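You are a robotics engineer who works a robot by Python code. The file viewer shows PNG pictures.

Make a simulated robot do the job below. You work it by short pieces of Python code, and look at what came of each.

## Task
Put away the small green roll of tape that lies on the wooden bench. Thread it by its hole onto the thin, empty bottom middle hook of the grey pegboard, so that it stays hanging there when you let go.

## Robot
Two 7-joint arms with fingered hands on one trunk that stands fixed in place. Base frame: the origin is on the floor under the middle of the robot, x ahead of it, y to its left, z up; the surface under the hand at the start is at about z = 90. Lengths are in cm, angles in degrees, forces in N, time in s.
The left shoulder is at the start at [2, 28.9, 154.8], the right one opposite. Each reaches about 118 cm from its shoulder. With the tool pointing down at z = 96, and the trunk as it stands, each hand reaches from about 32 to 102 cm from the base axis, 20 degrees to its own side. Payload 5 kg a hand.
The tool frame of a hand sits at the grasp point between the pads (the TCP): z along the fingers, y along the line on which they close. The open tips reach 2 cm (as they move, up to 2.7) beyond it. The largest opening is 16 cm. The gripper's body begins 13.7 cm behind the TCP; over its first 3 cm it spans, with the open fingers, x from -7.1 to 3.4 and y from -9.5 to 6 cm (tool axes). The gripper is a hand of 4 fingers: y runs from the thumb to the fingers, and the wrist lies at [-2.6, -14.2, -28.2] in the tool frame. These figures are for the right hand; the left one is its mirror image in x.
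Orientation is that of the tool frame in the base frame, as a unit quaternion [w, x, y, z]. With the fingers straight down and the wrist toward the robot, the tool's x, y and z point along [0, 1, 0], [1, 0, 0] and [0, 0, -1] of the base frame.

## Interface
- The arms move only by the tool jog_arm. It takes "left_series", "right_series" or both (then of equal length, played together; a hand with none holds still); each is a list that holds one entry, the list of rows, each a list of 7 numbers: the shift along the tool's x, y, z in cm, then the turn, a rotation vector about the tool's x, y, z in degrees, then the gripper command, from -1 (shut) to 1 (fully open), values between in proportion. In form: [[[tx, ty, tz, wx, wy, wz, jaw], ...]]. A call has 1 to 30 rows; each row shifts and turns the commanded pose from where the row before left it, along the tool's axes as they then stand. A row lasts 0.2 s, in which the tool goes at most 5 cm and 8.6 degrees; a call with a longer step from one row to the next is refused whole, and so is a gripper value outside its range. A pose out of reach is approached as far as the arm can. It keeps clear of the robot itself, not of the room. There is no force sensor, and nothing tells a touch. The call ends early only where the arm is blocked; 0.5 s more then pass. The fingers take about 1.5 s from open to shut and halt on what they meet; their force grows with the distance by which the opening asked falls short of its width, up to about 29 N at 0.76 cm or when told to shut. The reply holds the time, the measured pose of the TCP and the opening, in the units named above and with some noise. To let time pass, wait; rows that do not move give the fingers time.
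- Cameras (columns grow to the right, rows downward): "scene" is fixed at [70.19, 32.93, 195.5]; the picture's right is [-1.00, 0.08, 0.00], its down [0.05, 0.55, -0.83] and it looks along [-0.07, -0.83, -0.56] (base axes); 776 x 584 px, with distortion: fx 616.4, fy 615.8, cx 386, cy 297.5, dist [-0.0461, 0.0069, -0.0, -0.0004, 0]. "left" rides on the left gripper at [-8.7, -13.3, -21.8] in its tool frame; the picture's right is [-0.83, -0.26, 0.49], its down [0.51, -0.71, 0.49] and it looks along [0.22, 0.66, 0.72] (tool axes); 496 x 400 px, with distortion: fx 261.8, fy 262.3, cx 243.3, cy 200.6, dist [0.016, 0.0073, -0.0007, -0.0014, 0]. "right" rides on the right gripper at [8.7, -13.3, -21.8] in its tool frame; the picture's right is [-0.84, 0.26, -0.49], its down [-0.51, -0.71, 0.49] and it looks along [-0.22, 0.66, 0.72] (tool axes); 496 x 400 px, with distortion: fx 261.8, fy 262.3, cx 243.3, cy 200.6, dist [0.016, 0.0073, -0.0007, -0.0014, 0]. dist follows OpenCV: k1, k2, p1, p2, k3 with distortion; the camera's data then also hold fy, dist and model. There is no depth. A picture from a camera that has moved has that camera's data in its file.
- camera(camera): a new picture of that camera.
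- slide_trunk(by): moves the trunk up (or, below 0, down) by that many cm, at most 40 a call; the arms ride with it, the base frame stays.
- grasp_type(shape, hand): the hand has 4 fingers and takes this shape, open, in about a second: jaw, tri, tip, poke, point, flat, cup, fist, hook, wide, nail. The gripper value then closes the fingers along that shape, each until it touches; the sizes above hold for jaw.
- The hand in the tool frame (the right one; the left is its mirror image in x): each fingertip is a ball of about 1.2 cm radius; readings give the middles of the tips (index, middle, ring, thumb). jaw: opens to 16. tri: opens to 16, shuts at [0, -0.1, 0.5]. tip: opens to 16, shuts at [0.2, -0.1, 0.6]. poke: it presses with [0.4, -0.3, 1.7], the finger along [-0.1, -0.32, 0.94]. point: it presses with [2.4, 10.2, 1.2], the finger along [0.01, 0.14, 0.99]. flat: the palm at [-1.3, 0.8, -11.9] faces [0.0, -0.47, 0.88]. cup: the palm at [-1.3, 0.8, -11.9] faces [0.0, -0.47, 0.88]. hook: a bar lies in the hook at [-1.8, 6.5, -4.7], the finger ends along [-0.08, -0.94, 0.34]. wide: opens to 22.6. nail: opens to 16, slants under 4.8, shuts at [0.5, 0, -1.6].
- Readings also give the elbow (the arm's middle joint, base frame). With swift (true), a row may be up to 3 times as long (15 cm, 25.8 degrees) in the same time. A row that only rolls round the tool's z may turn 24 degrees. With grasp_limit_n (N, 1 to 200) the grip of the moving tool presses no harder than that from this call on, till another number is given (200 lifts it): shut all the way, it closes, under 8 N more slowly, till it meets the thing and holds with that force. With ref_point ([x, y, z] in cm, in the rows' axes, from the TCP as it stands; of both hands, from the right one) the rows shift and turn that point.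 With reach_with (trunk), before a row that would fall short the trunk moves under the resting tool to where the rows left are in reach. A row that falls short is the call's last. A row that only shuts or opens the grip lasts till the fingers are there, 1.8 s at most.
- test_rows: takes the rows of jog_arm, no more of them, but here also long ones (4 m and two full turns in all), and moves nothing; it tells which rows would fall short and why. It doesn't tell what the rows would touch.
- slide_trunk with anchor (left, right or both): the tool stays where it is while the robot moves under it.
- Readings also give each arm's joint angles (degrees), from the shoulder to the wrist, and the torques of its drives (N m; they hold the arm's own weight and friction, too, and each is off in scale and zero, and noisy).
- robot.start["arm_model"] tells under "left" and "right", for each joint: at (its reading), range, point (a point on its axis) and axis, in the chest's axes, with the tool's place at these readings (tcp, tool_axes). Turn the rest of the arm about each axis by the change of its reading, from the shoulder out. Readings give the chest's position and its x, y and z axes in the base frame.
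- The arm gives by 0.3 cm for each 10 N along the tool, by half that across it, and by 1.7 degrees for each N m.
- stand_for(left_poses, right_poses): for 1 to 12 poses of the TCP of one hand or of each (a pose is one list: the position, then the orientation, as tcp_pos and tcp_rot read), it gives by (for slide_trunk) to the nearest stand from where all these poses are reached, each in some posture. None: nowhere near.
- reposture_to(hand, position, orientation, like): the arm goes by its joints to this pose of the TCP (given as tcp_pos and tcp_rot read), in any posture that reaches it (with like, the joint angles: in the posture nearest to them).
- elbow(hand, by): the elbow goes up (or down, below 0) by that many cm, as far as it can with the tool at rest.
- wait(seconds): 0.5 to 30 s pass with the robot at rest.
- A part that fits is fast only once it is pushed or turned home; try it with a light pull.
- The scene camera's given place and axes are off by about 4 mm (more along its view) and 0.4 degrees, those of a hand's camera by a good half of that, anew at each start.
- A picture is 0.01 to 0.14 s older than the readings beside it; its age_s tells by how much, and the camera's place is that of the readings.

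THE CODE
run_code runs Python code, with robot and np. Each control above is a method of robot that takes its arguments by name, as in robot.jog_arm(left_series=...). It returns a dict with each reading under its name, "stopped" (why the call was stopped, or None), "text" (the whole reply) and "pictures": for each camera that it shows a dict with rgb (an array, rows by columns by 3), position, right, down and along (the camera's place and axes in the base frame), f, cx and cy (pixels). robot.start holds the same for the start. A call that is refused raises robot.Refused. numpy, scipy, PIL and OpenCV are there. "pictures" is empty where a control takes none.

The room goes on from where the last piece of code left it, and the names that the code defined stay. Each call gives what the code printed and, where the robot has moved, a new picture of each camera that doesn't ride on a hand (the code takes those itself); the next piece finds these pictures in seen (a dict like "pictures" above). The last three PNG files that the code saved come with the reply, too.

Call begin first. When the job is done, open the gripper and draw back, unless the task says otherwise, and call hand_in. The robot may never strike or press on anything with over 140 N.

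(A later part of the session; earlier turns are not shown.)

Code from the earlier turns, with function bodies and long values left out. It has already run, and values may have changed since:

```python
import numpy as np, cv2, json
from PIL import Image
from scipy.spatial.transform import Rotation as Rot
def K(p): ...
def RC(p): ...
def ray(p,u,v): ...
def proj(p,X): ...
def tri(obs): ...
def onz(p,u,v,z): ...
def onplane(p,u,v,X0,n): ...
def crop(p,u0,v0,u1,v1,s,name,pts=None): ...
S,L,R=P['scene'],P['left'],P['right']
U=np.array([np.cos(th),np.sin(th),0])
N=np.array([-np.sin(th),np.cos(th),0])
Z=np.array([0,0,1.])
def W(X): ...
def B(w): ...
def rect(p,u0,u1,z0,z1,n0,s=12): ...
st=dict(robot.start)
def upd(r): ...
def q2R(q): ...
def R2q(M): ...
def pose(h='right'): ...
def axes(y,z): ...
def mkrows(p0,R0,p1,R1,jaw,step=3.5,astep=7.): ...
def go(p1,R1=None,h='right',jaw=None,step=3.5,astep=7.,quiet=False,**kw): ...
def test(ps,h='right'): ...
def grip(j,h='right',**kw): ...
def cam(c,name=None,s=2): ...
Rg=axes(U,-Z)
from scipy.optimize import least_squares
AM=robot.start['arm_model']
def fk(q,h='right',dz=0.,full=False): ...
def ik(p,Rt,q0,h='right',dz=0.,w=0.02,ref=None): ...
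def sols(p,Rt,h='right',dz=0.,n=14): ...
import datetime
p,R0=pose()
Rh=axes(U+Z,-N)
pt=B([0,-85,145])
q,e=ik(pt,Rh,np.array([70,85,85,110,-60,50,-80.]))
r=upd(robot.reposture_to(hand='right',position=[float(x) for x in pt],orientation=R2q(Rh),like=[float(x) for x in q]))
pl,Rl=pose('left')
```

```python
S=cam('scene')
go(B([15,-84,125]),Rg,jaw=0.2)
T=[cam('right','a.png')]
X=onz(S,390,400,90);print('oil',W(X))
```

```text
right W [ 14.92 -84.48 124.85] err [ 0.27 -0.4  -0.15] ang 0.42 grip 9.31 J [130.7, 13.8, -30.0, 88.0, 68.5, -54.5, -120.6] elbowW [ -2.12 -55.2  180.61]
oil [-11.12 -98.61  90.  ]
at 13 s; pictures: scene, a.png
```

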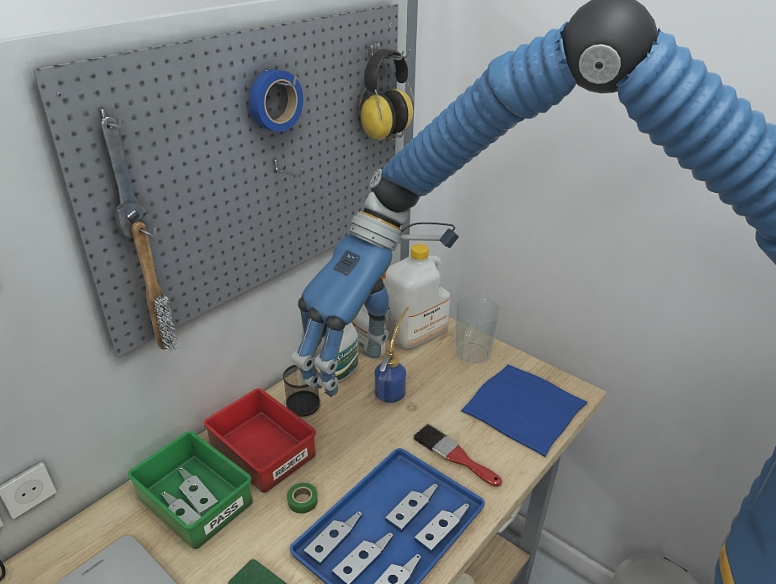

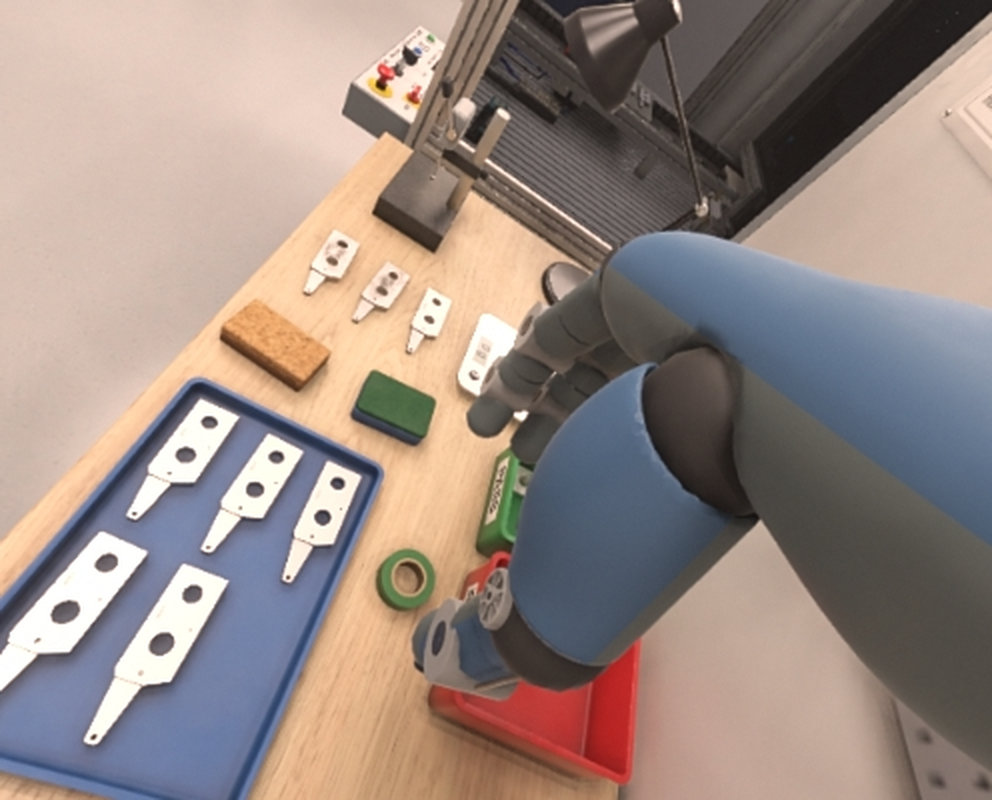

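```python
def tests():
    for nm,Rh in [('y=U',axes(U,-N)),('y=U+Z',axes(U+Z,-N)),('y=Z',axes(Z,-N))]:
        print(nm);test([(B([5,-98,140]),Rh),(B([0,-105,148]),Rh),(B([0,-117,148]),Rh)])
tests()
r=upd(robot.elbow(hand='right',by=-12));print(st['right_joint angles'],W(np.array(st['right_elbow'])),W(pose()[0]))
tests()
```

```text
y=U
every row is in reach
right fingertips at the last pose, as now bent (base frame): [[85.4, -80.6, 146.8], [85.3, -80.5, 149.9], [73.7, -78.7, 152.7], [76.4, -88.9, 148.3]]
y=U+Z
every row is in reach
right fingertips at the last pose, as now bent (base frame): [[84.8, -81.1, 151.5], [83.2, -82.5, 153.7], [71.6, -80.7, 150.6], [77.7, -87.7, 143.9]]
y=Z
every row is in reach
right fingertips at the last pose, as now bent (base frame): [[82.1, -83.7, 154.3], [79.8, -85.8, 154.3], [71.3, -81.1, 147.1], [80.9, -84.6, 142.1]]
[110.8, -6.2, -61.1, 88.2, 100.1, -84.8, -123.9] [ 13.44 -50.16 168.89] [ 15.14 -84.35 125.05]
y=U
every row is in reach
right fingertips at the last pose, as now bent (base frame): [[85.3, -80.9, 146.6], [85.2, -80.8, 149.7], [73.7, -78.9, 152.5], [76.4, -89.1, 148.1]]
y=U+Z
every row is in reach
right fingertips at the last pose, as now bent (base frame): [[84.8, -81.3, 151.3], [83.2, -82.7, 153.5], [71.6, -80.9, 150.5], [77.7, -87.9, 143.7]]
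y=Z
every row is in reach
right fingertips at the last pose, as now bent (base frame): [[82.1, -83.9, 154.1], [79.7, -86.0, 154.1], [71.2, -81.3, 147.0], [80.9, -84.9, 141.9]]
at 15 s; pictures: scene
```

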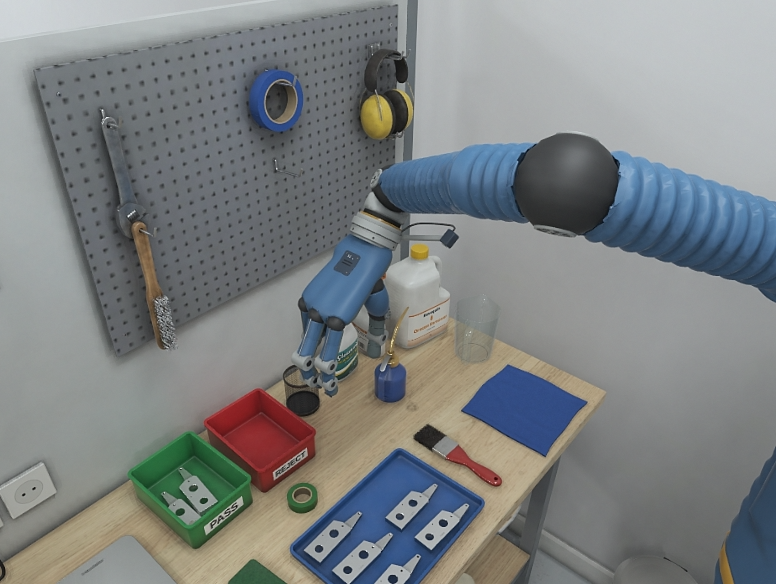

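```python
Rh=axes(U+Z,-N)
go(B([5,-95,141]),Rh,step=3,astep=6)
upd(robot.wait(seconds=0.5))
V=[cam('right','a.png')]
print(proj(V[-1],[B([0,-120,147.7]),B([0,-113,148.3]),B([0,-112,150])]))
```

```text
right W [  4.78 -94.84 140.97] err [-0.27 -0.03 -0.03] ang 0.45 grip 9.31 J [129.6, 69.6, 8.5, 118.5, -47.6, 89.5, -90.9] elbowW [-36.51 -62.55 162.65]
[[214.84 318.26]
 [235.76 309.33]
 [246.87 304.02]]
at 24 s; pictures: scene, a.png
```

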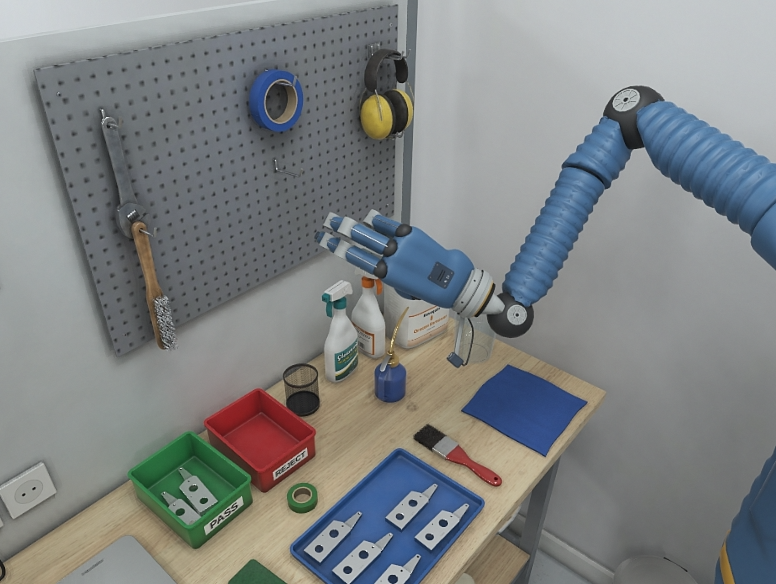

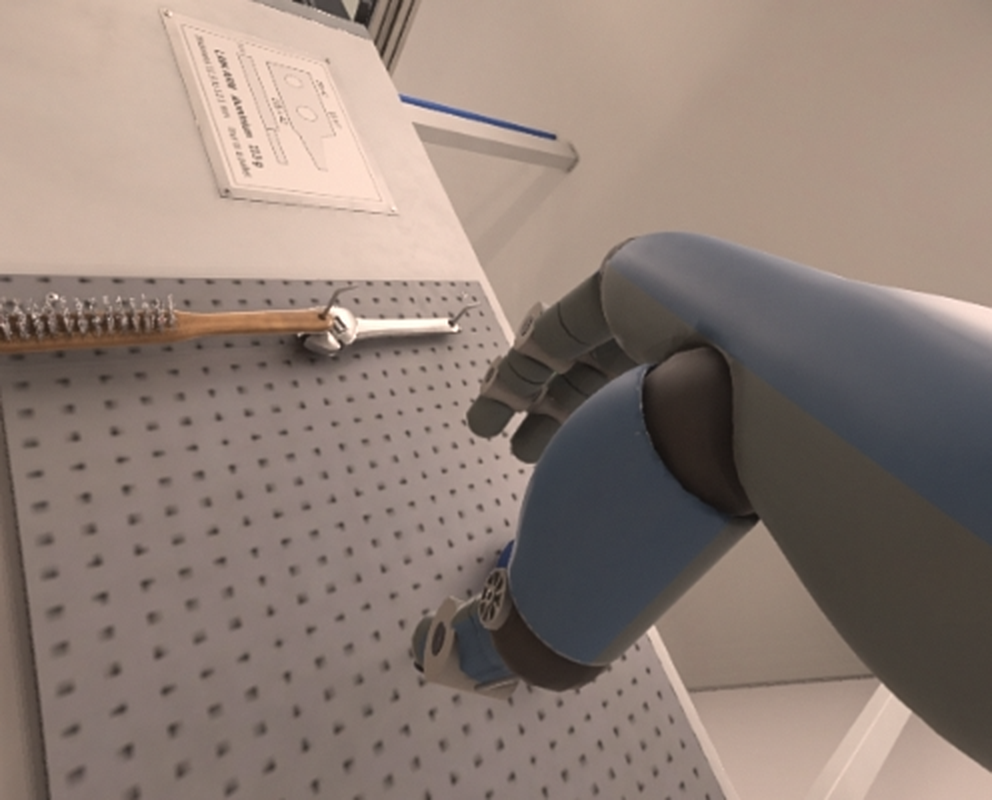

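```python
HK=[B([0,-120,150]),B([0,-120,147.7]),B([0,-113,148.3]),B([0,-112,150])]
V=[]
for w in [(0,-103,150),(-8,-103,149),(-4,-103,160),(9,-103,160)]:
    go(B(w),Rh,step=2.5)
    upd(robot.wait(seconds=0.6))
    V.append(cam('right'))
def tiles(Vs,X,half=40,s=7,name='a.png',pts=None,cols=2):
    ims=[];org=[]
    for p in Vs:
        c=proj(p,X).mean(0).round().astype(int)
        org.append((c[0]-half,c[1]-half))
        ims.append(crop(p,c[0]-half,c[1]-half,c[0]+half,c[1]+half,s,'t.jpg',None if pts is None else proj(p,pts)))
    while len(ims)%cols:ims.append(ims[0]*0)
    Image.fromarray(np.vstack([np.hstack(ims[i:i+cols]) for i in range(0,len(ims),cols)])).save(name);print(org);return org
org=tiles(V,HK,40,8)
```

```text
right W [   0.29 -102.83  149.89] err [ 0.09  0.33 -0.11] ang 0.41 grip 9.31 J [159.6, 72.4, -10.6, 112.5, -47.0, 71.7, -85.4] elbowW [-42.49 -58.57 165.68]
right W [  -8.19 -102.98  149.16] err [-0.16 -0.12  0.16] ang 0.4 grip 9.31 J [161.6, 58.5, -30.7, 112.4, -46.3, 83.8, -65.8] elbowW [-38.42 -57.3  174.46]
right W [  -3.89 -102.96  160.  ] err [0.05 0.1  0.  ] ang 0.19 grip 9.32 J [157.6, 34.9, -32.6, 115.4, -29.5, 86.5, -51.5] elbowW [-25.77 -53.22 186.83]
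right W [   8.95 -103.11  159.94] err [ 0.04 -0.11 -0.06] ang 0.27 grip 9.32 J [148.2, 29.7, -17.0, 111.5, -17.5, 85.0, -57.8] elbowW [-17.72 -54.89 185.71]
[(np.int64(153), np.int64(254)), (np.int64(137), np.int64(195)), (np.int64(60), np.int64(251)), (np.int64(92), np.int64(377))]
at 35 s; pictures: scene, a.png
```

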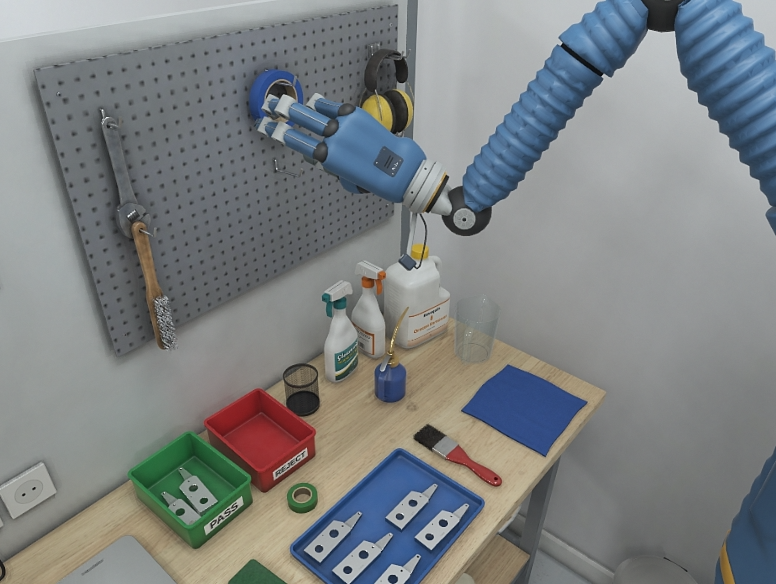

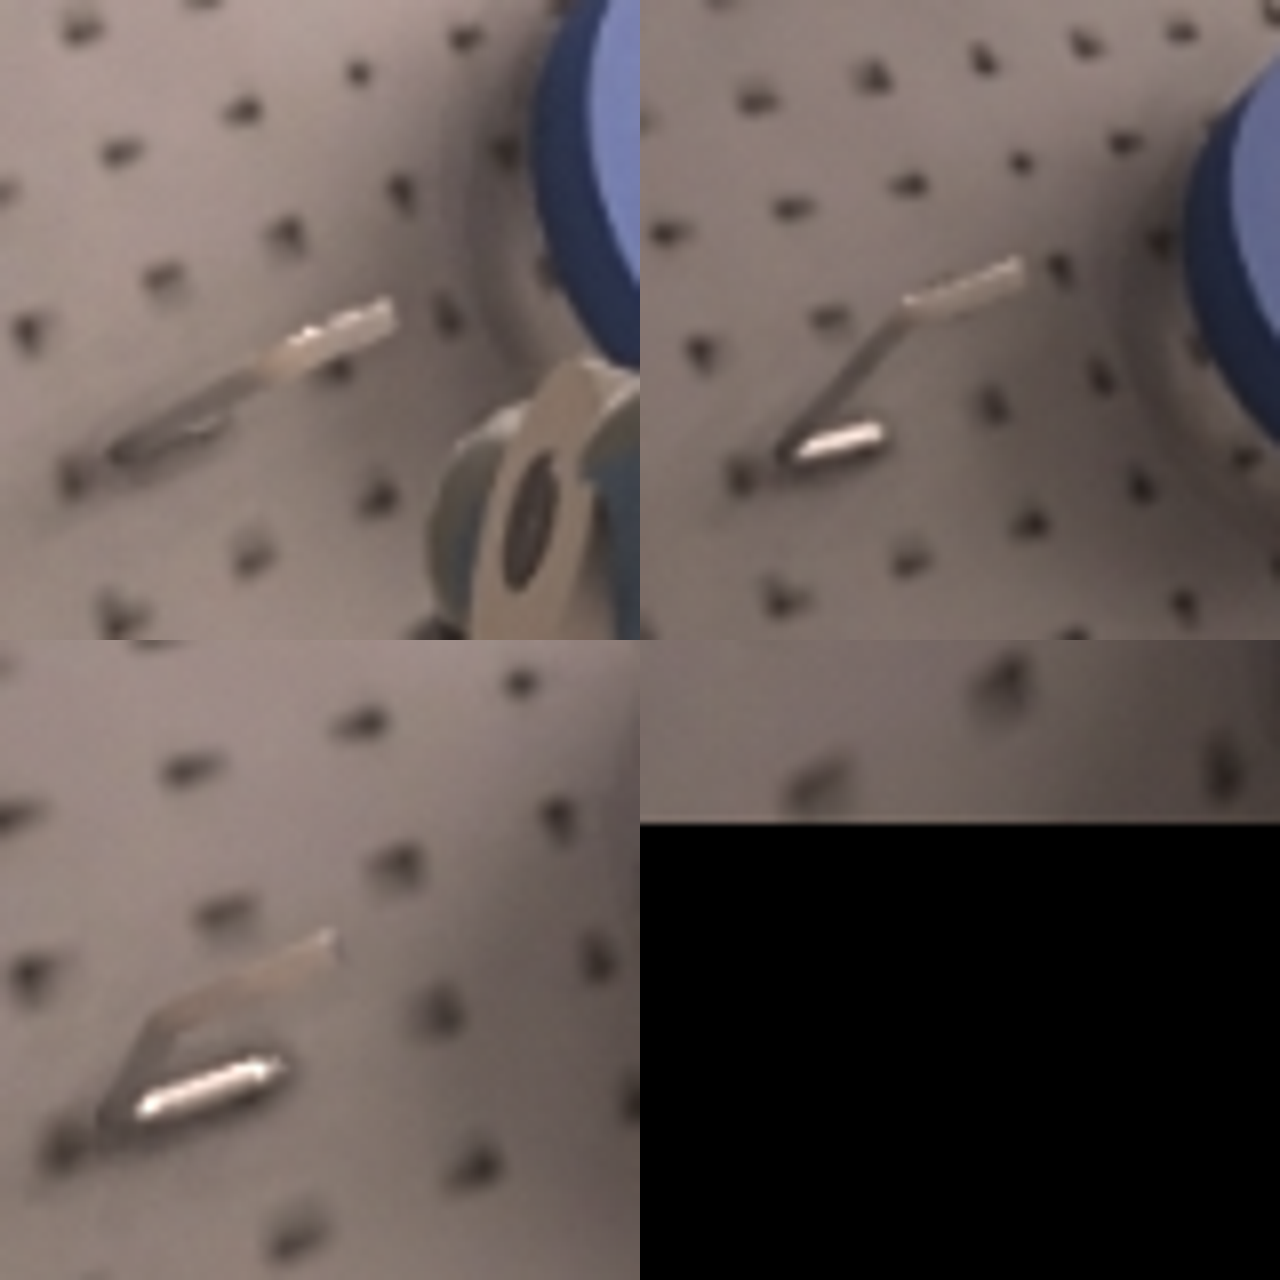

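```python
def px(o,x,y,s=8):return o[0]+x/s-.5,o[1]+y/s-.5
pts={'tip':[(392,314),(382,272),(336,305)],'bend':[(268,367),(265,310),(160,382)],'base':[(115,457),(150,455),(112,480)],'top':[(225,420),(242,432),(282,426)]}
sp={'tip':(301.4,168.8),'bend':(298.8,175.8),'base':(276.2,169),'top':(275,159.3)}
OBS={}
for k in pts:
    OBS[k]=[(V[i],*px(org[i],*pts[k][i])) for i in range(3)]
    X,e=tri(OBS[k]);X2,e2=tri(OBS[k]+[(S,*sp[k])]);print(k,W(X),e,W(X2),e2)
V2=[]
for w in [(4,-104,158),(-13,-105,153),(-9,-106,143)]:
    go(B(w),Rh,step=2.5)
    upd(robot.wait(seconds=0.6))
    V2.append(cam('right'))
org2=tiles(V2,HK,40,8)
```

```text
tip [  -0.53 -112.54  148.69] [0.09, 0.04, 0.05] [  -0.53 -113.07  149.06] [0.18, 0.22, 0.3, 0.62]
bend [  -0.56 -113.05  146.77] [0.05, 0.06, 0.06] [  -0.5  -113.98  147.24] [0.16, 0.31, 0.38, 0.7]
base [  -0.41 -119.97  146.5 ] [0.14, 0.13, 0.03] [  -0.38 -120.84  146.9 ] [0.26, 0.2, 0.38, 0.7]
top [  -0.4  -120.53  148.65] [0.16, 0.1, 0.11] [  -0.44 -121.04  148.98] [0.24, 0.32, 0.24, 0.66]
right W [   3.83 -104.1   158.16] err [-0.05 -0.18  0.16] ang 0.57 grip 9.32 J [149.8, 33.1, -22.1, 112.2, -22.5, 85.7, -55.1] elbowW [-20.81 -55.3  184.87]
right W [ -12.79 -104.95  153.07] err [0.12 0.18 0.07] ang 0.35 grip 9.32 J [152.4, 42.0, -40.3, 109.8, -37.2, 92.8, -45.0] elbowW [-28.08 -56.99 181.65]
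right W [  -8.83 -106.04  142.98] err [ 0.15  0.09 -0.02] ang 0.27 grip 9.32 J [137.2, 48.9, -26.5, 104.0, -36.6, 96.6, -51.3] elbowW [-27.03 -62.01 173.3 ]
[(np.int64(100), np.int64(310)), (np.int64(103), np.int64(165)), (np.int64(178), np.int64(174))]
at 44 s; pictures: scene, a.png
```

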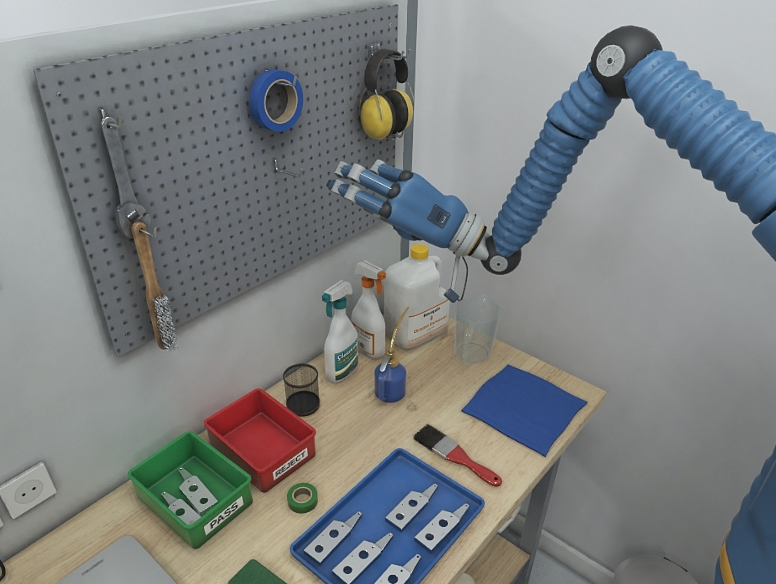

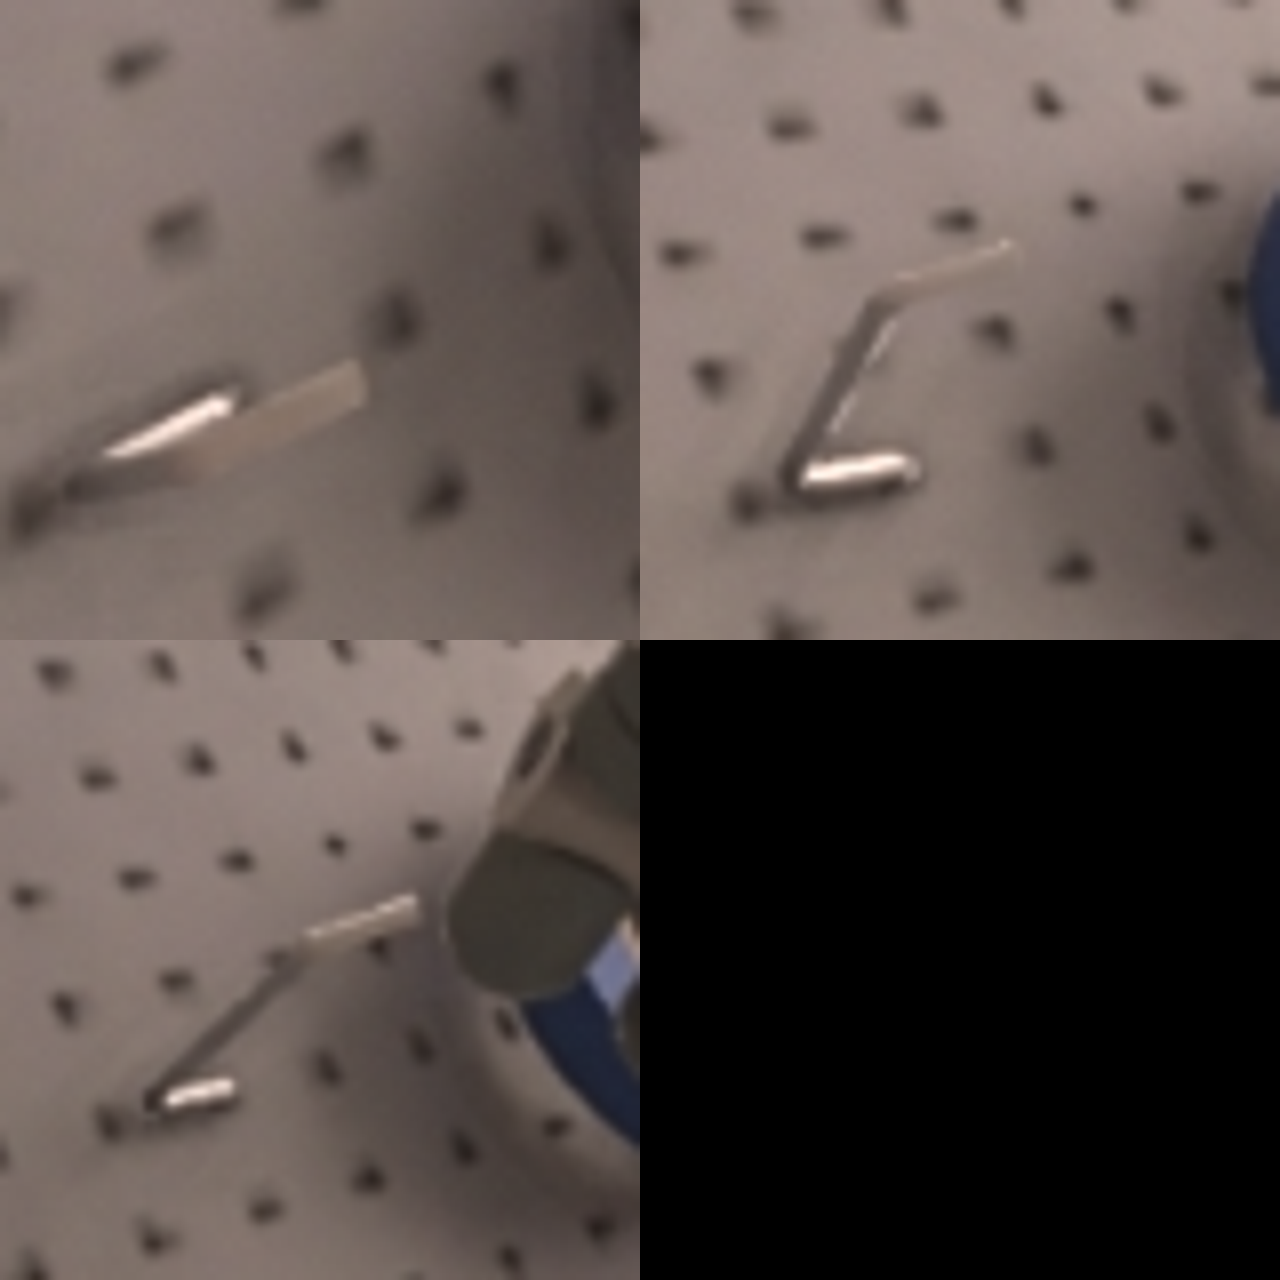

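```python
pts2={'tip':[(364,382),(375,255),(417,266)],'bend':[(190,465),(240,300),(300,310)],'base':[(78,485),(157,482),(155,462)],'top':[(243,398),(278,467),(236,450)]}
H={}
for k in pts2:
    OBS[k]=OBS[k][:3]+[(V2[i],*px(org2[i],*pts2[k][i])) for i in range(3)]
    X,e=tri(OBS[k]);H[k]=X;print(k,W(X),e, 'scene resid px',proj(S,X)[0]-sp[k])
go(B([0,-96,142]),Rh)
test([(B([15,-86,125]),Rg),(B([23,-91,105]),Rg),(B([23,-91.6,91.8]),Rg)])
```

```text
tip [  -0.67 -112.29  148.66] [0.16, 0.09, 0.12, 0.1, 0.15, 0.13] scene resid px [1.99 5.57]
bend [  -0.62 -113.26  146.85] [0.09, 0.18, 0.05, 0.1, 0.13, 0.1] scene resid px [1.79 5.97]
base [  -0.52 -119.78  146.51] [0.23, 0.07, 0.11, 0.16, 0.23, 0.17] scene resid px [2.86 6.09]
top [  -0.49 -120.38  148.69] [0.19, 0.18, 0.11, 0.08, 0.23, 0.14] scene resid px [1.04 5.07]
right W [ -0.31 -96.21 142.2 ] err [-0.07 -0.37  0.2 ] ang 0.24 grip 9.32 J [134.3, 45.4, -17.1, 118.7, -32.3, 106.1, -64.5] elbowW [-23.57 -62.59 174.01]
every row is in reach
right fingertips at the last pose, as now bent (base frame): [[83.4, -44.7, 91.0], [85.5, -47.0, 91.1], [82.4, -54.0, 100.3], [75.6, -54.3, 91.1]]
at 45 s; pictures: scene
```

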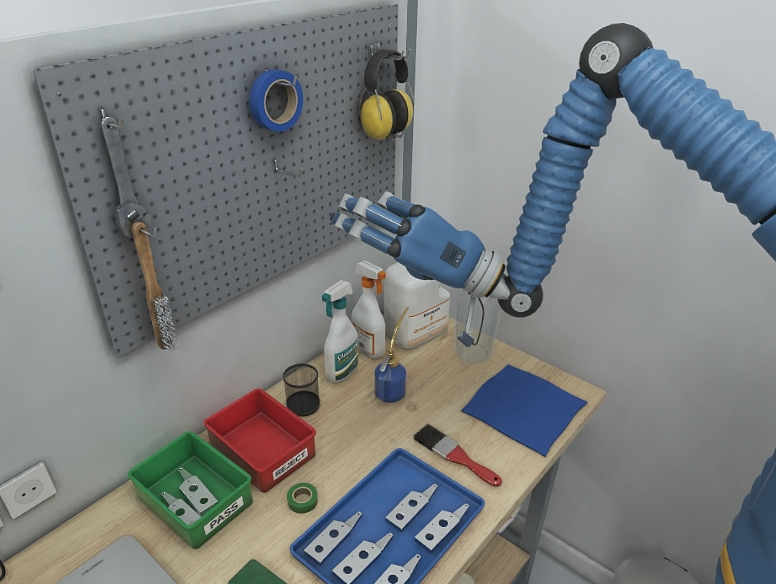

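```python
go(B([15,-86,125]),Rg,step=3,astep=6)
T=[]
for w in [(15,-88,112),(23,-91,104),(19,-93,104)]:
    go(B(w),Rg,step=2.5)
    upd(robot.wait(seconds=0.6))
    T.append(cam('right'))
orgT=tiles(T,[B([23.5,-91.5,91.5])],40,8)
Image.fromarray(T[1]['rgb']).resize((992,800),Image.LANCZOS).save('b.png')
```

```text
right W [ 15.56 -85.82 124.77] err [ 0.28  0.51 -0.23] ang 0.44 grip 9.32 J [132.1, 20.0, -23.4, 84.8, -121.2, 49.5, 64.3] elbowW [ -5.88 -57.   180.23]
right W [ 14.68 -87.92 111.91] err [-0.29 -0.16 -0.09] ang 0.27 grip 9.32 J [118.8, 25.4, -17.4, 77.7, -118.0, 45.3, 58.1] elbowW [ -5.92 -62.09 171.38]
right W [ 23.05 -91.24 104.22] err [ 0.2  -0.14  0.22] ang 0.27 grip 9.32 J [101.6, 21.4, -12.6, 56.7, -116.2, 47.8, 67.1] elbowW [ -0.76 -63.16 159.95]
right W [ 19.15 -92.98 103.96] err [ 0.09  0.12 -0.04] ang 0.22 grip 9.32 J [101.3, 24.6, -13.1, 55.8, -117.2, 49.7, 65.3] elbowW [ -2.86 -63.99 159.47]
[(np.int64(179), np.int64(222)), (np.int64(162), np.int64(246)), (np.int64(161), np.int64(216))]
at 57 s; pictures: scene, a.png, b.png
```

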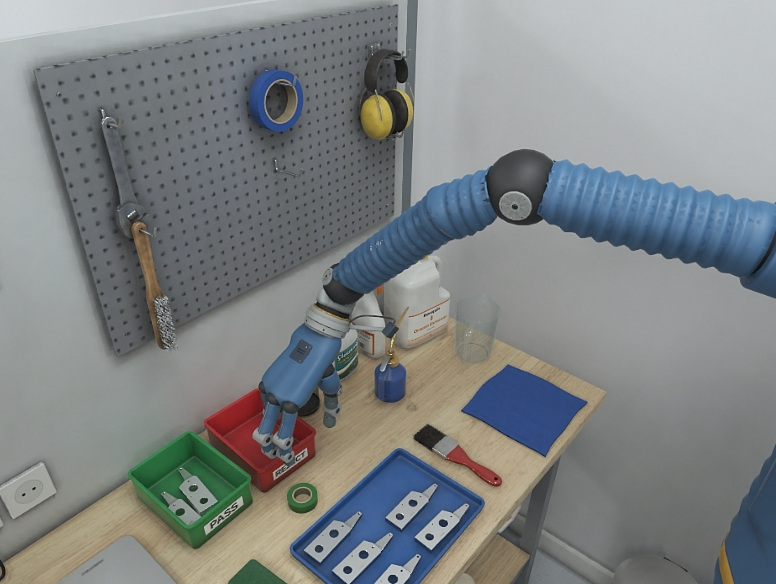

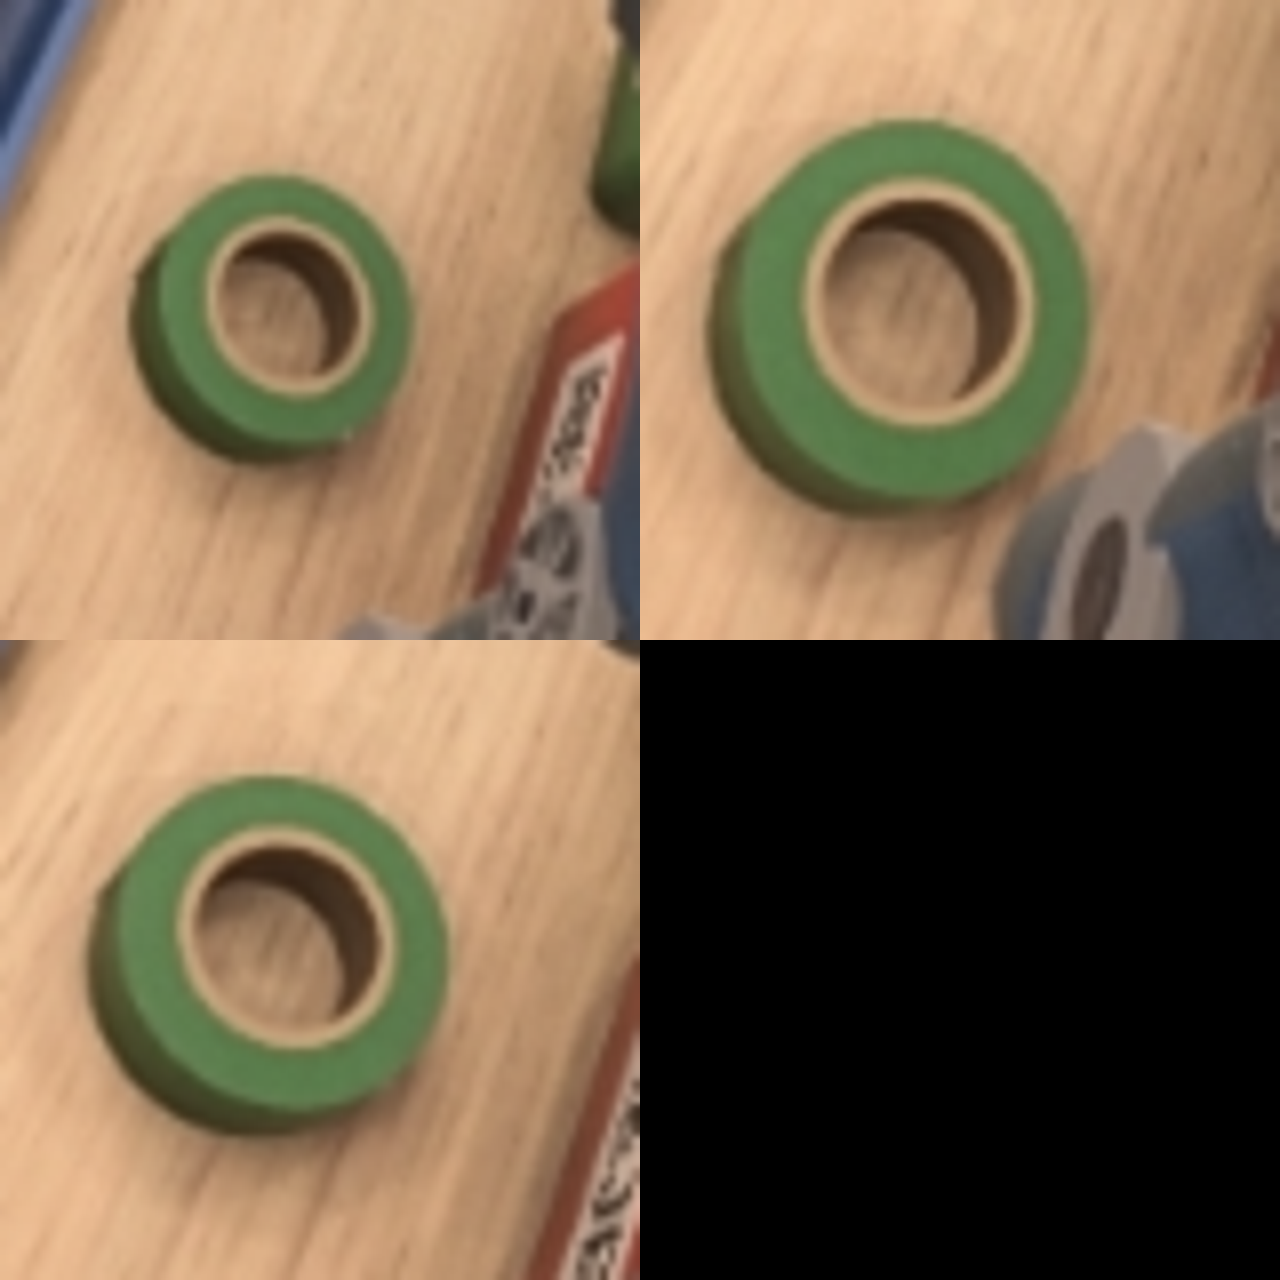

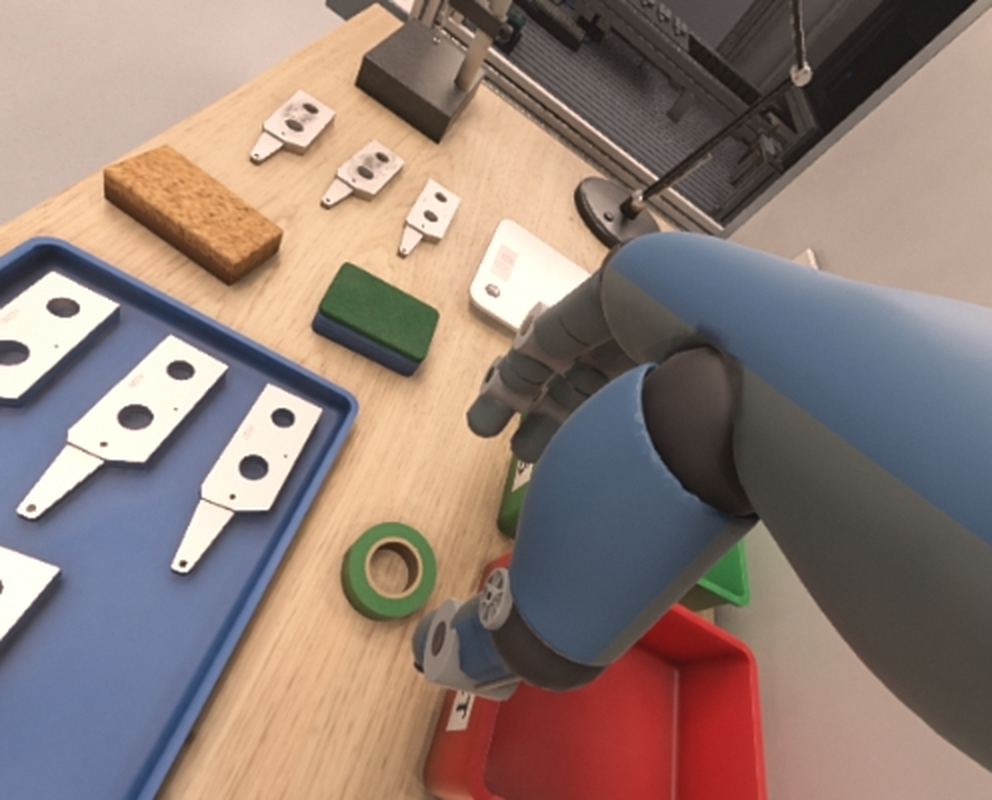

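```python
for w in [(9,-85,101),(28,-82,103)]:
    go(B(w),Rg,step=2.5)
    upd(robot.wait(seconds=0.6))
    T.append(cam('right'))
from scipy import ndimage as ndi
def greenmask(p,c,half=45,s=6):
    u0,v0=int(c[0])-half,int(c[1])-half
    a=np.array(Image.fromarray(p['rgb']).crop((u0,v0,u0+2*half,v0+2*half)).resize((2*half*s,)*2,Image.BICUBIC)).astype(float)
    g=(a[...,1]-a[...,0])/(a[...,1]+a[...,0]+1)
    return g,(u0,v0),s
def contours(p,X,thr=0.04):
    c=proj(p,X)[0];g,o,s=greenmask(p,c)
    m=(g>thr).astype(np.uint8);lab,n=ndi.label(m)
    cc=np.array(m.shape)/2
    best=max(range(1,n+1),key=lambda i:((lab==i).sum()/(1+np.linalg.norm(np.array(ndi.center_of_mass(lab==i))-cc)/20)))
    cs,hh=cv2.findContours((lab==best).astype(np.uint8),cv2.RETR_CCOMP,cv2.CHAIN_APPROX_NONE)
    cs=sorted(cs,key=lambda x:-len(x))[:2]
    return [(x[::8,0]+.5)/s-.5+o for x in cs]
def rays(p,q):
    x=cv2.undistortPoints(np.array(q,float)[:,None],K(p),np.array(p['dist'],float))[:,0]
    return np.c_[x,np.ones(len(x))]@RC(p).T
C=[contours(p,B([23.5,-91.5,91.5])) for p in T]
def res(x):
    out=[]
    for p,(co,ci) in zip(T,C):
        o=p['position'];d=rays(p,ci);X=o+d*((x[2]-o[2])/d[:,2])[:,None]
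        out.append(np.linalg.norm(X[:,:2]-x[:2],axis=1)-x[3])
        d=rays(p,co);ds=[]
        for z in np.linspace(x[2]-x[5],x[2],12):
            X=o+d*((z-o[2])/d[:,2])[:,None];ds.append(np.linalg.norm(X[:,:2]-x[:2],axis=1))
        out.append(np.min(ds,0)-x[4])
    return np.concatenate(out)
s=least_squares(res,np.r_[B([23.5,-91.5,92]),1.9,3.1,1.9],loss='soft_l1',f_scale=0.1);print(W(s.x[:3]),s.x,np.std(s.fun))
TP=s.x.copy()
for p,(co,ci) in zip(T,C):
    o=p['position'];d=rays(p,ci);X=o+d*((TP[2]-o[2])/d[:,2])[:,None]
    f=least_squares(lambda x:np.linalg.norm(X[:,:2]-x[:2],axis=1)-x[2],[*TP[:2],2]);print(W(np.r_[f.x[:2],TP[2]]),f.x[2])
an=np.linspace(0,2*np.pi,24,endpoint=False);circ=np.c_[np.cos(an),np.sin(an),0*an]
tiles(T[1:],[TP[:3]],40,8,pts=np.vstack([TP[:3]+circ*TP[4],TP[:3]+circ*1.6,TP[:3]+circ*TP[4]-[0,0,TP[5]]]))
```

```text
right W [  8.91 -84.85 101.06] err [-0.17  0.04  0.06] ang 0.43 grip 9.32 J [111.0, 33.4, -11.8, 80.5, -113.0, 39.8, 42.8] elbowW [-10.17 -65.25 164.65]
right W [ 27.97 -81.72 102.96] err [-0.22  0.18 -0.04] ang 0.59 grip 9.32 J [107.7, 17.6, -6.3, 74.0, -109.9, 34.9, 57.1] elbowW [  1.65 -60.93 164.54]
[ 17.99 -88.06 103.66] [ 73.84 -51.24 103.66   1.63   2.23  41.52] 1.4957998545784608
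[ 17.22 -87.35 103.66] 1.5697018761813564
[ 18.63 -87.84 103.66] 1.3963770229928394
[ 17.37 -88.4  103.66] 1.4117042972819756
[ 15.38 -86.98 103.66] 4.823329383559471
[ 18.2  -86.4  103.66] 3.672916797459882
[(np.int64(156), np.int64(251)), (np.int64(156), np.int64(205)), (np.int64(259), np.int64(158)), (np.int64(244), np.int64(361))]
at 62 s; pictures: scene, a.png
```

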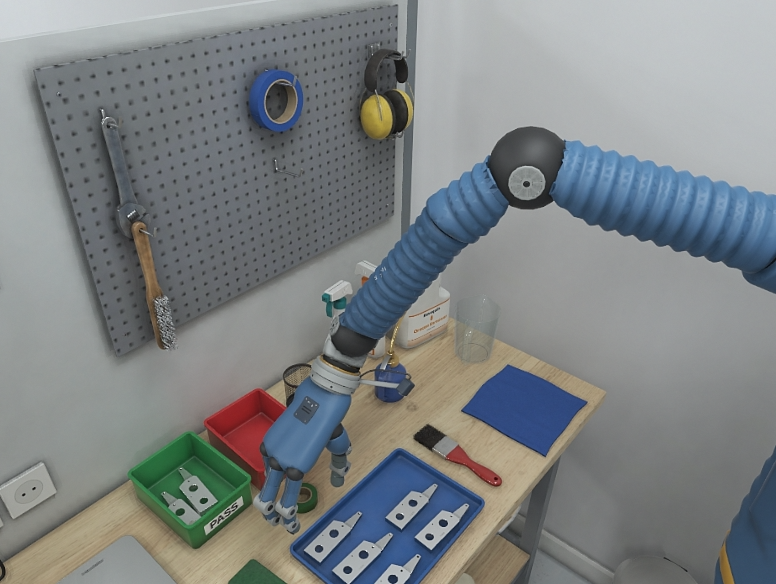

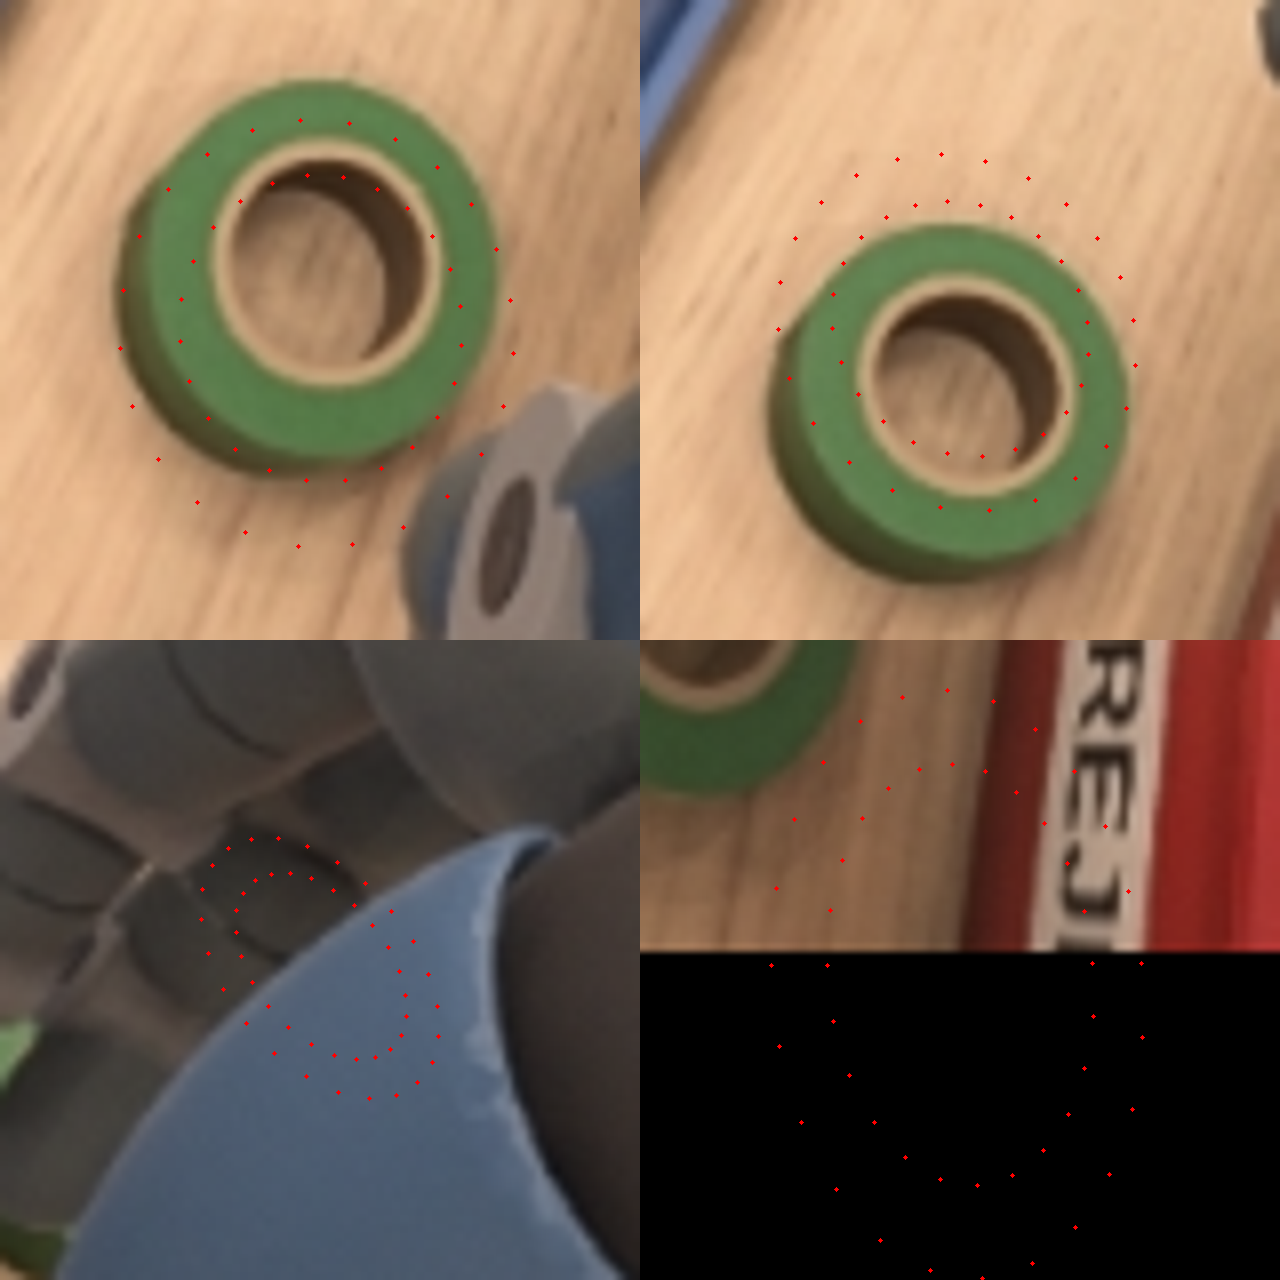

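```python
T=T[:3]
for w in [(32,-96,107),(10,-96,107)]:
    go(B(w),Rg,step=2.5)
    upd(robot.wait(seconds=0.6))
    T.append(cam('right'))
C=[contours(p,B([23.5,-91.5,91.5]),0.0) for p in T]
s=least_squares(res,np.r_[B([23.5,-91.5,92]),1.9,3.1,1.9],loss='soft_l1',f_scale=0.1);print(W(s.x[:3]),s.x,np.std(s.fun))
TP=s.x.copy()
for p,(co,ci) in zip(T,C):
    o=p['position'];d=rays(p,ci);X=o+d*((TP[2]-o[2])/d[:,2])[:,None]
    f=least_squares(lambda x:np.linalg.norm(X[:,:2]-x[:2],axis=1)-x[2],[*TP[:2],2]);print(W(np.r_[f.x[:2],TP[2]]),f.x[2])
tiles(T[1:],[TP[:3]],40,8,pts=np.vstack([TP[:3]+circ*TP[4],TP[:3]+circ*1.6,TP[:3]+circ*TP[4]-[0,0,TP[5]]]))
```

```text
right W [ 32.16 -96.11 106.92] err [ 0.19  0.04 -0.08] ang 0.38 grip 9.32 J [85.3, 18.2, -16.9, 18.6, -119.2, 59.4, 92.9] elbowW [  1.14 -61.97 148.39]
right W [  9.71 -95.74 106.97] err [-0.38 -0.01 -0.03] ang 0.11 grip 9.32 J [105.3, 31.0, -17.0, 57.2, -119.9, 54.5, 62.3] elbowW [ -8.15 -65.34 161.74]
[ 23.45 -90.59  91.87] [ 79.54 -49.29  91.87   2.09   3.03   1.03] 0.07466681572873328
[ 23.38 -90.56  91.87] 2.106603671781664
[ 23.39 -90.58  91.87] 2.083930782901139
[ 23.52 -90.57  91.87] 2.0997650407007833
[ 23.47 -90.64  91.87] 2.0734223387768544
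[ 23.56 -90.47  91.87] 2.1175560153404094
[(np.int64(157), np.int64(242)), (np.int64(157), np.int64(213)), (np.int64(80), np.int64(304)), (np.int64(157), np.int64(165))]
at 68 s; pictures: scene, a.png
```

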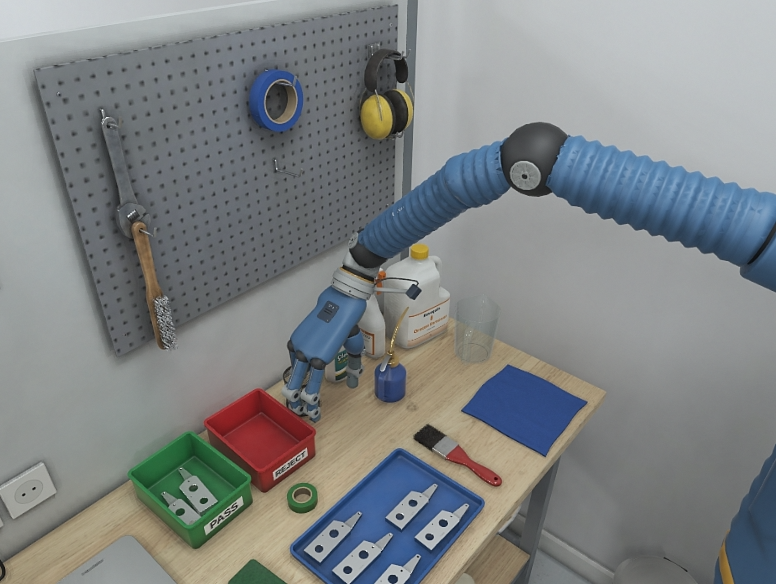

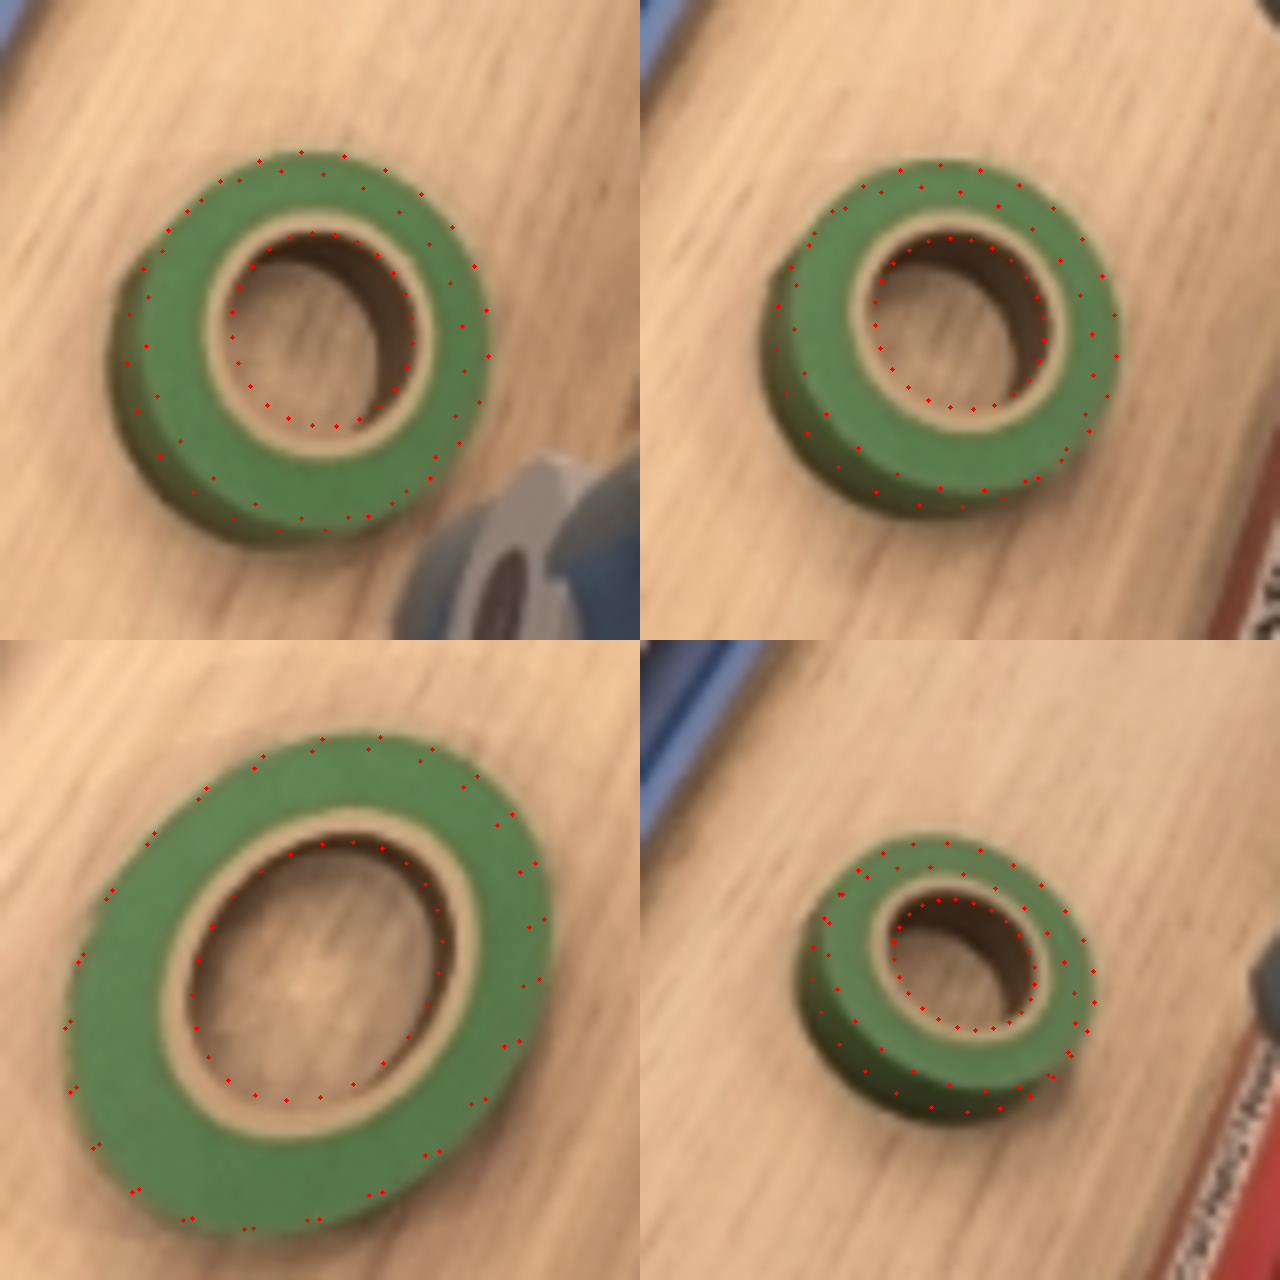

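```python
G=np.array([TP[0],TP[1],92.0])
go(G+[0,0,11],Rg,step=2.5)
go(G+[0,0,3.5],Rg,step=1.5)
upd(robot.wait(seconds=0.5))
p=cam('right','a.png');S=cam('scene');crop(S,220,380,400,560,5,'b.png')
print(W(pose()[0]),st['right_fingertips'])
```

```text
right W [ 23.74 -90.59 103.24] err [0.21 0.2  0.24] ang 0.36 grip 9.32 J [101.4, 21.1, -11.3, 57.6, -116.0, 45.7, 66.3] elbowW [ -0.33 -63.1  159.63]
right W [ 23.5  -90.35  95.14] err [-0.13  0.21 -0.36] ang 0.68 grip 9.32 J [90.5, 21.4, -9.4, 48.0, -112.9, 46.9, 65.8] elbowW [ -0.22 -63.21 151.45]
[ 23.49 -90.35  95.11] [[1.49, 5.96, 0.71], [-1.64, 6.01, 0.57], [-4.48, -1.1, -8.73], [-0.09, -6.2, 0.47]]
at 73 s; pictures: scene, a.png, b.png
```

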